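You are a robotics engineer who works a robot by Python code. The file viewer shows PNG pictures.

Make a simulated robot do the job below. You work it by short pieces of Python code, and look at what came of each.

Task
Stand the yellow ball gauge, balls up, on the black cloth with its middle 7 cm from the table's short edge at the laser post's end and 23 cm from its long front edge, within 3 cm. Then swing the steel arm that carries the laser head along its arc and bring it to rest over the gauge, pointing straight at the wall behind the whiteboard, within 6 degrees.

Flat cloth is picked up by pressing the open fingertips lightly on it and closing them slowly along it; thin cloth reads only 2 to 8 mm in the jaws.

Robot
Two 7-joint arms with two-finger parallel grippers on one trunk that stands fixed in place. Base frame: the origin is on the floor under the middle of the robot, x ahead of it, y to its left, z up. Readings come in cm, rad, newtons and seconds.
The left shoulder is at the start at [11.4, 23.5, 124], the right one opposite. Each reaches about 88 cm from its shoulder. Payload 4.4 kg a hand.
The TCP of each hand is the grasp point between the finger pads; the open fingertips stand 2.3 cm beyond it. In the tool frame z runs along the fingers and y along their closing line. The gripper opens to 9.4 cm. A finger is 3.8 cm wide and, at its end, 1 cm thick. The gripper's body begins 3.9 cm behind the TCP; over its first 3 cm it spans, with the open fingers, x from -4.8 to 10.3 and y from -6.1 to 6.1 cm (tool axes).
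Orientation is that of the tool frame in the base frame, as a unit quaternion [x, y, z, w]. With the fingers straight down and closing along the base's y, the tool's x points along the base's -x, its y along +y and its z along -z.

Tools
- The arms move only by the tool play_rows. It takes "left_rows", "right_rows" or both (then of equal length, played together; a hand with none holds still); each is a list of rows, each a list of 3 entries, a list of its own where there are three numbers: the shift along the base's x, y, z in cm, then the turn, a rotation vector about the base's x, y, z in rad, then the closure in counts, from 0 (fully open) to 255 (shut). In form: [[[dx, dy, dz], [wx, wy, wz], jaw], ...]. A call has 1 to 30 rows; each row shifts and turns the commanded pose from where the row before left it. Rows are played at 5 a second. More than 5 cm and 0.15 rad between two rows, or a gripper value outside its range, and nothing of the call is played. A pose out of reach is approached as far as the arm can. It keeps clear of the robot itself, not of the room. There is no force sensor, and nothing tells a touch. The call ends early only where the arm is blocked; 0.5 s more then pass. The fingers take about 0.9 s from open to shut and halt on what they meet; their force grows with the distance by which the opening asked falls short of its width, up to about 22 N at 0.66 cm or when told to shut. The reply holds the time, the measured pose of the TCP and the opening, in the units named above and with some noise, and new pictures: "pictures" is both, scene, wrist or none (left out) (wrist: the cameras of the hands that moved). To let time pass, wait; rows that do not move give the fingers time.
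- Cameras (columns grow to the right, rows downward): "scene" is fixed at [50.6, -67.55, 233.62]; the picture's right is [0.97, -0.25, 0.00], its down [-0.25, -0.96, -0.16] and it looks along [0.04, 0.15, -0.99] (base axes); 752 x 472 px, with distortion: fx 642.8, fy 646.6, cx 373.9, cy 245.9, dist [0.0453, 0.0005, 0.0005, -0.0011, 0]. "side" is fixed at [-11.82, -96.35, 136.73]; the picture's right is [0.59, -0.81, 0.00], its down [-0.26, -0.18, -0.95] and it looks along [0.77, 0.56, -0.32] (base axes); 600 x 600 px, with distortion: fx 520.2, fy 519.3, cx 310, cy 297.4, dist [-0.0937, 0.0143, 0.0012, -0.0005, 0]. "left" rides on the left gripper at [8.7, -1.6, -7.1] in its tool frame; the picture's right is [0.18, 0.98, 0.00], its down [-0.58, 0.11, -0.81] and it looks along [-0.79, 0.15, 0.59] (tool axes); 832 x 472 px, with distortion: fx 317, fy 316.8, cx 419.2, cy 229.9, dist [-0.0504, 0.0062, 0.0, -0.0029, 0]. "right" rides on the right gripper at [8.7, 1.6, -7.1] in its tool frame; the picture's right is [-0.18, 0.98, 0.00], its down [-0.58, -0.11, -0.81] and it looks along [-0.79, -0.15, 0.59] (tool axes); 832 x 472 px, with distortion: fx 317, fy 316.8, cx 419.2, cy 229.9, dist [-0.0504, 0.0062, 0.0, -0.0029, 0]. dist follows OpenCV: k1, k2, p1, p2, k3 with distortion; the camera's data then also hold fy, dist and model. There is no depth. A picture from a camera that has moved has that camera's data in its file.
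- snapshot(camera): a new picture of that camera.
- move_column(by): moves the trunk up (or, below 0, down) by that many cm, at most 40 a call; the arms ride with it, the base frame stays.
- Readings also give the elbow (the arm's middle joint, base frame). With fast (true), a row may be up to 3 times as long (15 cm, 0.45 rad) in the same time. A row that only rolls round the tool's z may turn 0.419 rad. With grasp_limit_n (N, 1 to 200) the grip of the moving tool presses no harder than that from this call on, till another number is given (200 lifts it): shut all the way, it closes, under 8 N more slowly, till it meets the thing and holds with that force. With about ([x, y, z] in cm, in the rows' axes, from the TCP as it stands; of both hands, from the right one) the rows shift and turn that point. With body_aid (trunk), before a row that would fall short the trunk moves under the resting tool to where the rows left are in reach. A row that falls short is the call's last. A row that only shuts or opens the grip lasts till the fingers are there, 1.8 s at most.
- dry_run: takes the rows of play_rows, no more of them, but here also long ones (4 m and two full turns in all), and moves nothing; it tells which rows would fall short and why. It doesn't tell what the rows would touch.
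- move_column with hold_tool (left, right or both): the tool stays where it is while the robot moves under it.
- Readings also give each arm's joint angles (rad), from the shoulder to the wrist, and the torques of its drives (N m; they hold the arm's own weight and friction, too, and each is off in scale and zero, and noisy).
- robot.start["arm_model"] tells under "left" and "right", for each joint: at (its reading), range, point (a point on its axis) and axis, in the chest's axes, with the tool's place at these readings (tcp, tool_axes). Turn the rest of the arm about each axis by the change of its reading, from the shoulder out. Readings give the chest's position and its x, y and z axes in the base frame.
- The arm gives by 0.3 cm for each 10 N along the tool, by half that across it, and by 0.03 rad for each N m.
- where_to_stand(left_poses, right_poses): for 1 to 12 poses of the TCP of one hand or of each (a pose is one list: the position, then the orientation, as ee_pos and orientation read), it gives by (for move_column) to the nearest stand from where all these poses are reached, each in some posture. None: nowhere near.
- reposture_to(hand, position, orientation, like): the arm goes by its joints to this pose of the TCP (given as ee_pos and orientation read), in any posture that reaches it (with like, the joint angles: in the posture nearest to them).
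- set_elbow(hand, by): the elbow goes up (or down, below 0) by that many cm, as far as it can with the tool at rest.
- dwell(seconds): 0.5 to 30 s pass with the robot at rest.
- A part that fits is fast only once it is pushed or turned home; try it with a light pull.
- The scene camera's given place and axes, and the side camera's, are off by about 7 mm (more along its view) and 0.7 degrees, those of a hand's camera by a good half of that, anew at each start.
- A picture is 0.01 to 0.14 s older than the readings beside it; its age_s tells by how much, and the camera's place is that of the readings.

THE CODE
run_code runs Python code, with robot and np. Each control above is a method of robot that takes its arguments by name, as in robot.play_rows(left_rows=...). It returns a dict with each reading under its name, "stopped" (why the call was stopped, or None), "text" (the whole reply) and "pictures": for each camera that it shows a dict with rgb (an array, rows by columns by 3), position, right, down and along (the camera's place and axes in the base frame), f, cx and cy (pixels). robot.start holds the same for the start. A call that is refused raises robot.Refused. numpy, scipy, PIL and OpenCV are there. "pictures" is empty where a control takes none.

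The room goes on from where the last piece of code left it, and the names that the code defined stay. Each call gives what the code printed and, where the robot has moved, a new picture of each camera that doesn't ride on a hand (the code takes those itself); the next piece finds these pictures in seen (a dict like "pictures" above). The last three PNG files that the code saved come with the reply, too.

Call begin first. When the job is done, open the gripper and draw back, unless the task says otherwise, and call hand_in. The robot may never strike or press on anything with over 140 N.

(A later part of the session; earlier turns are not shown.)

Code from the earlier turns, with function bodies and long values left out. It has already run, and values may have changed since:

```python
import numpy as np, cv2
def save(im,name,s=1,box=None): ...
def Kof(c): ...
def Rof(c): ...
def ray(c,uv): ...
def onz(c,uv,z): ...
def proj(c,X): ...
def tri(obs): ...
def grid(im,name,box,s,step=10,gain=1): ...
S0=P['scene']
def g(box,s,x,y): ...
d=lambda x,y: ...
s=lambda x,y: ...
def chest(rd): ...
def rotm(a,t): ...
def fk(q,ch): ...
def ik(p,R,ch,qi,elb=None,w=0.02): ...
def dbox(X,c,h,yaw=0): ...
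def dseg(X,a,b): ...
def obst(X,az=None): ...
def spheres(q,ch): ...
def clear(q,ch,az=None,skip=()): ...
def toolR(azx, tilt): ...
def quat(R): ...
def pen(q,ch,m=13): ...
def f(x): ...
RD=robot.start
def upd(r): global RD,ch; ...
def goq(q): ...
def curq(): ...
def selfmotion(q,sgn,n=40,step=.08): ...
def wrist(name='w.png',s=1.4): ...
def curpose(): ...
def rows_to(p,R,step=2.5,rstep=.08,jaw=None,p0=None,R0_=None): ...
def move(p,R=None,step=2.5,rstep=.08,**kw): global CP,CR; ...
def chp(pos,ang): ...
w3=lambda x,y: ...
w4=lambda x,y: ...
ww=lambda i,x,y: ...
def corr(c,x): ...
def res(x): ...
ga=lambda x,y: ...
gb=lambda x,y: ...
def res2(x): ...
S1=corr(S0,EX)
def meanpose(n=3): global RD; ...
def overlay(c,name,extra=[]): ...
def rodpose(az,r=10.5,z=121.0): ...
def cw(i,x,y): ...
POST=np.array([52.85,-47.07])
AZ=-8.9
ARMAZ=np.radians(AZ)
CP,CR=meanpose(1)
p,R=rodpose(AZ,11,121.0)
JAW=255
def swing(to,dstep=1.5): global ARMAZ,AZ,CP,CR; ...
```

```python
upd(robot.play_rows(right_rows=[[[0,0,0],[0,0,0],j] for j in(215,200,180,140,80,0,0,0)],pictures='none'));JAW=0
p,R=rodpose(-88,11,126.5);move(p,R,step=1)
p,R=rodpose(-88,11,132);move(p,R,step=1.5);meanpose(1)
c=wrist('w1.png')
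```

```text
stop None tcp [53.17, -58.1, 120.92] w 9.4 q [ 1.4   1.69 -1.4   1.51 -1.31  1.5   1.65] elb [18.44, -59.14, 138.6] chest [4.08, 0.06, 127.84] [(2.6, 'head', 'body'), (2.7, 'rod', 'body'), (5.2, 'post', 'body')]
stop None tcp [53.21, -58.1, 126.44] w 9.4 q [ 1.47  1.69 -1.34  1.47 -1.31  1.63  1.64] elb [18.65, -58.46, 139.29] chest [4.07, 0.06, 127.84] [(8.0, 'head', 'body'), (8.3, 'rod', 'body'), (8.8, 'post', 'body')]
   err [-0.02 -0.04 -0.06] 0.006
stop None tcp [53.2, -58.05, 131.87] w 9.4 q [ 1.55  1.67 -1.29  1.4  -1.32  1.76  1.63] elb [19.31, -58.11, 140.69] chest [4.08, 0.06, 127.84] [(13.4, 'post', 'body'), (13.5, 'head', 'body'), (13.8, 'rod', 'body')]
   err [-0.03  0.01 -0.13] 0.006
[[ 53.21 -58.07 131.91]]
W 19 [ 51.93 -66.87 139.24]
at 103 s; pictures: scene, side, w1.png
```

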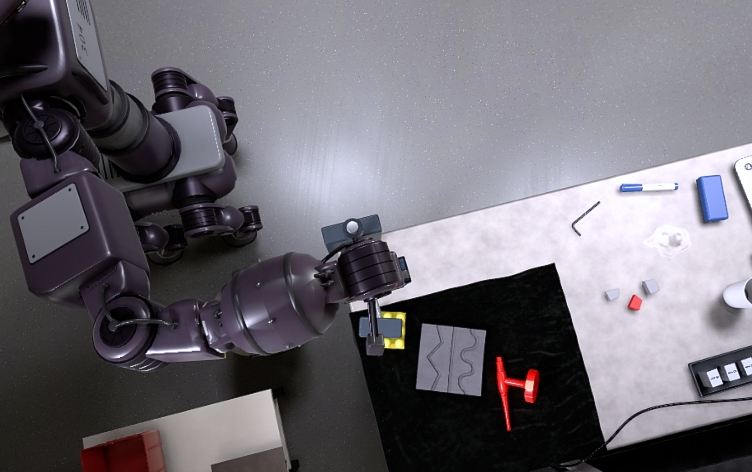

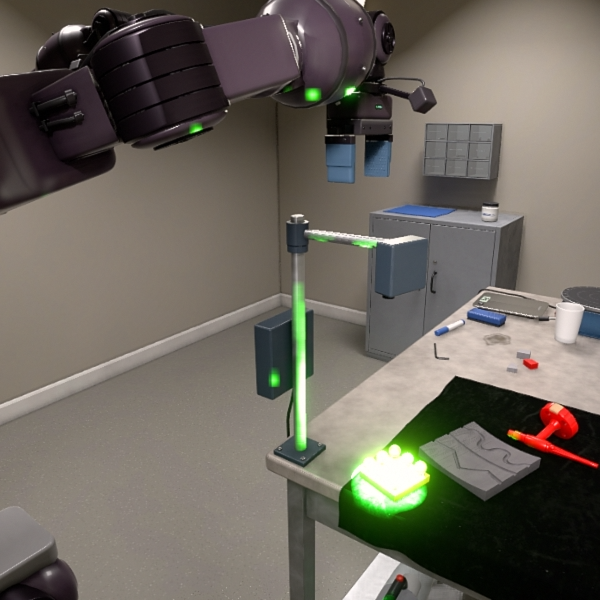

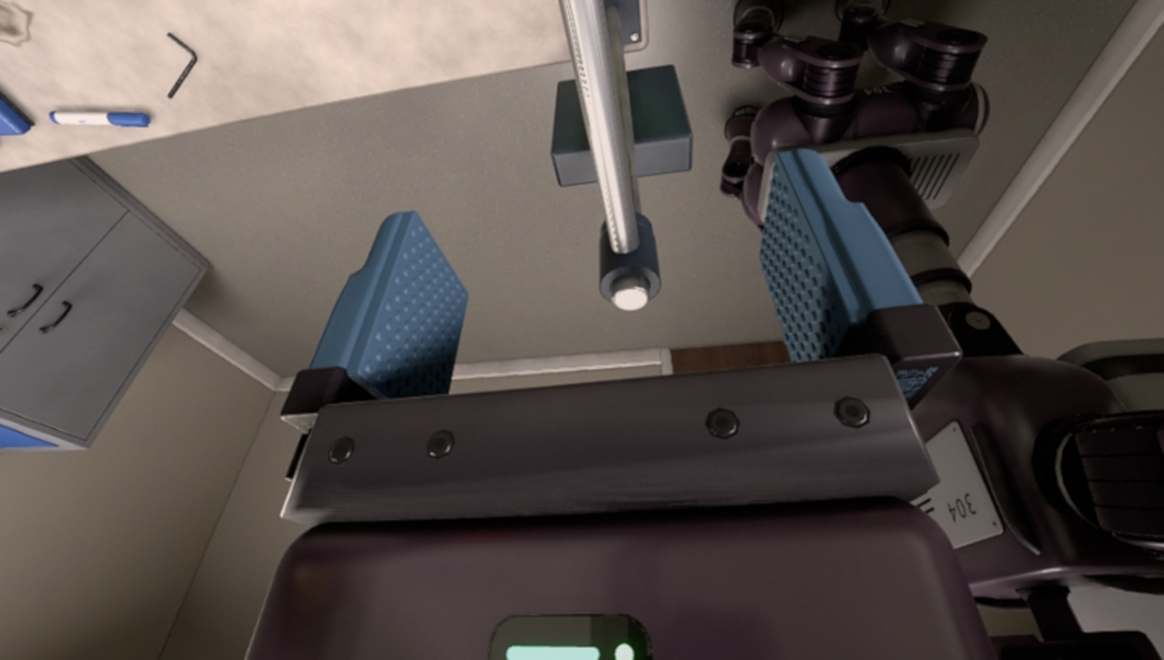

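```python
A=onz(*cw(19,623,241),120.6);B=onz(*cw(19,583,0),120.6);print(A,B,np.degrees(np.arctan2(*(B-A)[1::-1])))
A=onz(*cw(19,0,167),79.8);B=onz(*cw(19,565,63),79.8);print('edge',A,B,np.degrees(np.arctan2(*(A-B)[1::-1])))
move([45,-56,136],step=2)
move([30,-56,136],toolR(-75,0),step=2.5)
robot.dwell(seconds=4)
SF=robot.snapshot(camera='scene')['pictures']['scene']
grid(SF['rgb'],'a.png',(310,200,500,410),5)
mix=np.hstack([S0['rgb'][130:,300:],SF['rgb'][130:,300:]]);save(mix,'b.png',1.5)
```

```text
[ 53.08304144 -49.13734386 120.6       ] [ 53.31525802 -61.28819697 120.6       ] -88.9051459581934
edge [152.76952848 -43.53223934  79.8       ] [ 59.31580343 -42.39678959  79.8       ] -0.6961014946263665
stop None tcp [45.02, -55.95, 135.97] w 9.4 q [ 1.57  1.87 -1.22  1.65 -1.24  1.84  1.73] elb [11.87, -59.31, 141.98] chest [4.06, 0.07, 127.84] [(16.7, 'post', 'body'), (17.7, 'head', 'body'), (18.2, 'rod', 'body')]
   err [ 0.02  0.05 -0.03] 0.01
stop None tcp [29.96, -56.09, 135.95] w 9.4 q [ 1.66  2.27 -1.27  1.99 -1.13  1.87  1.46] elb [-3.03, -57.85, 140.51] chest [4.17, -0.01, 127.49] [(22.9, 'head', 'body'), (24.1, 'post', 'body'), (24.5, 'rod', 'body')]
   err [-0.04 -0.09 -0.05] 0.01
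at 110 s; pictures: scene, side, a.png, b.png
```

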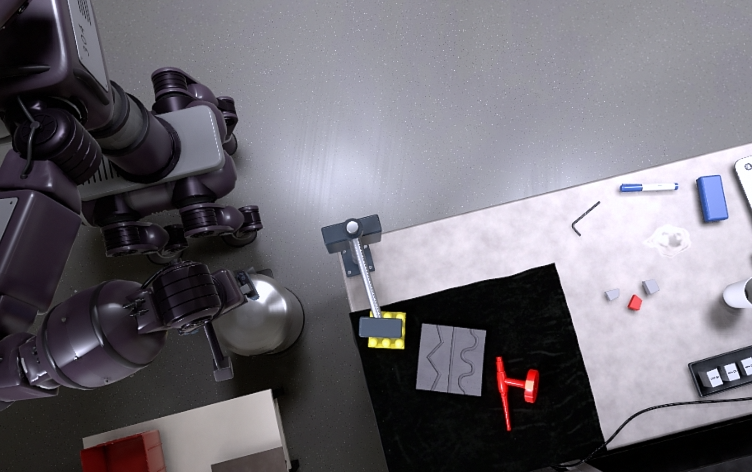

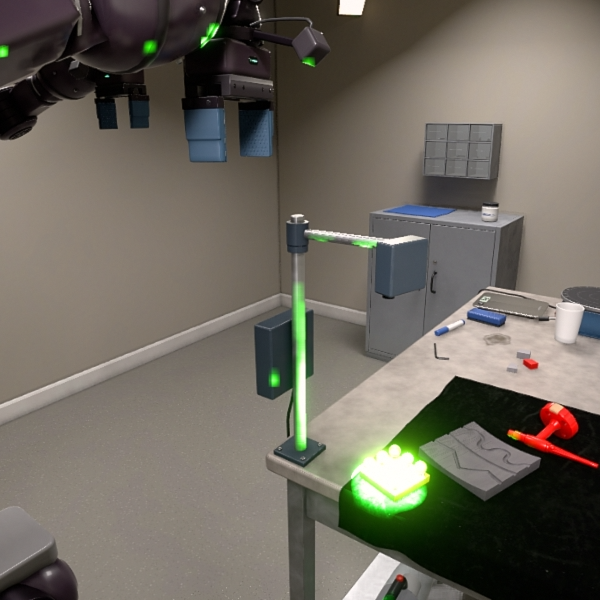

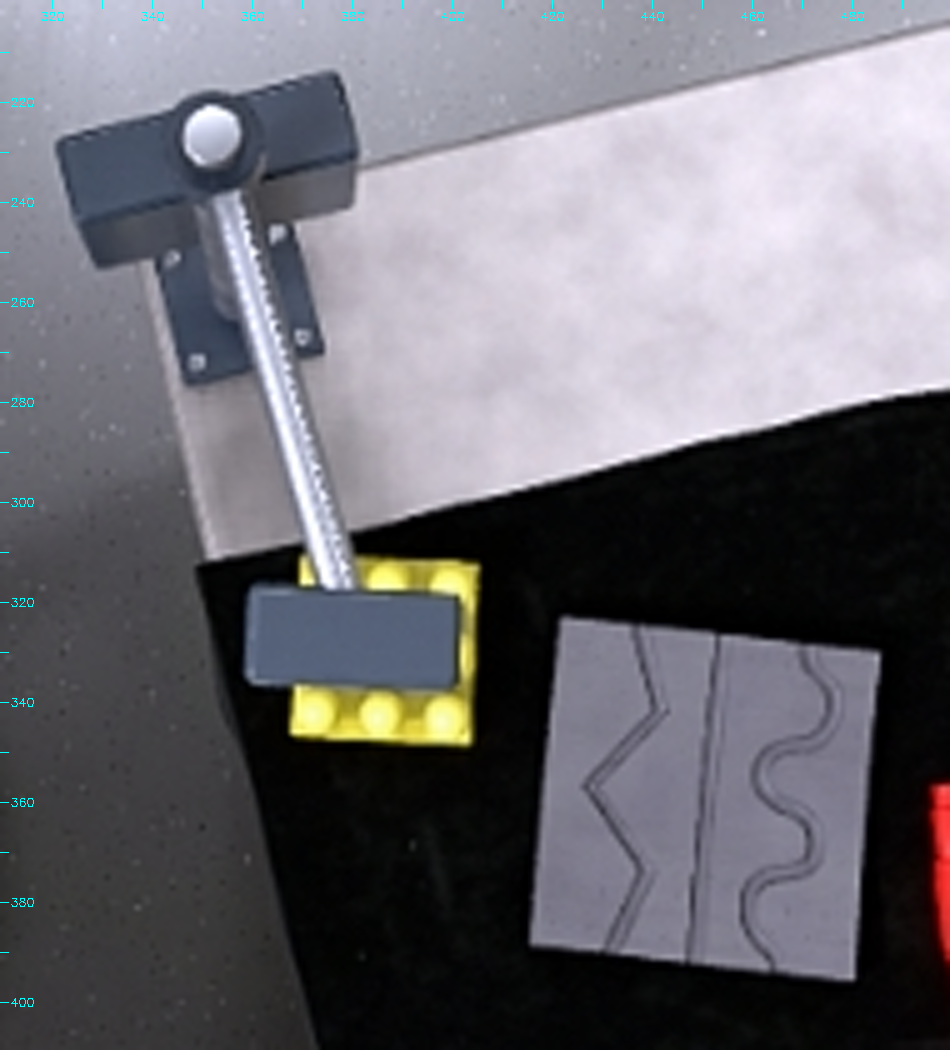

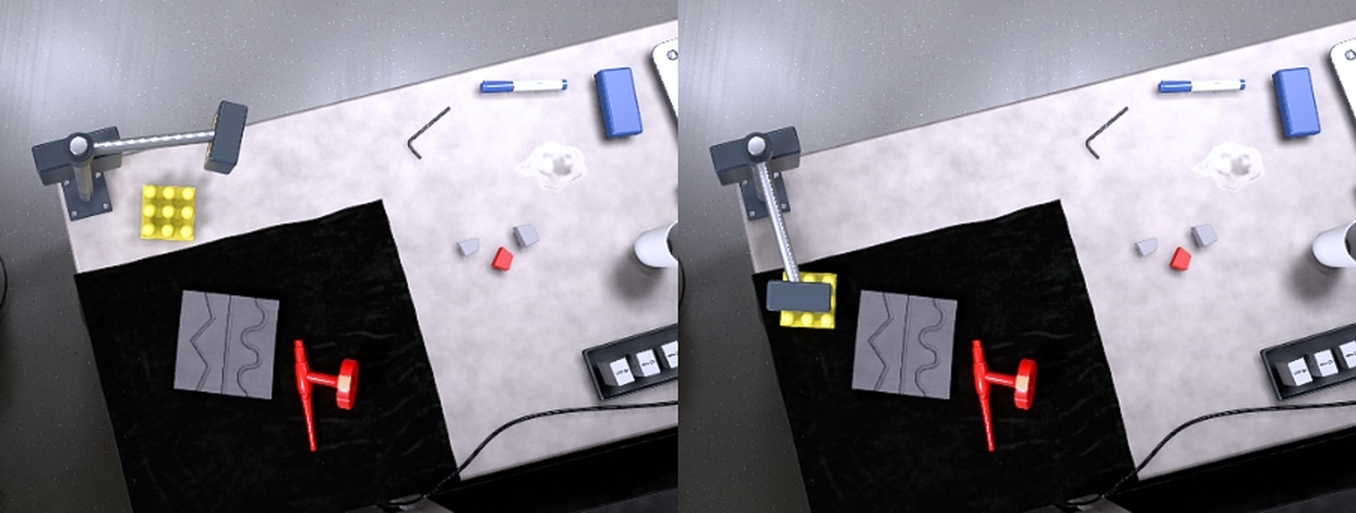

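```python
gg=lambda x,y:g((310,200),5,x,y)
H=onz(S1,gg(353,638),121.6);Pp=onz(S1,gg(212,135),123.2);print('head',H,'az',np.degrees(np.arctan2(*(H-Pp)[1::-1])))
C=(onz(S1,gg(480,564),81.1)+onz(S1,gg(290,735),81.1))/2;print('gauge',C,C[0]-48.6,-42.2-C[1])
```

```text
head [ 53.37121943 -64.96008702 121.6       ] az -88.38854349651524
gauge [ 55.67010758 -64.95136609  81.1       ] 7.070107584524166 22.751366089466117
at 110 s; pictures: none, as the robot has not moved
```

Request:
hand_in()

```text
Handed in.
```

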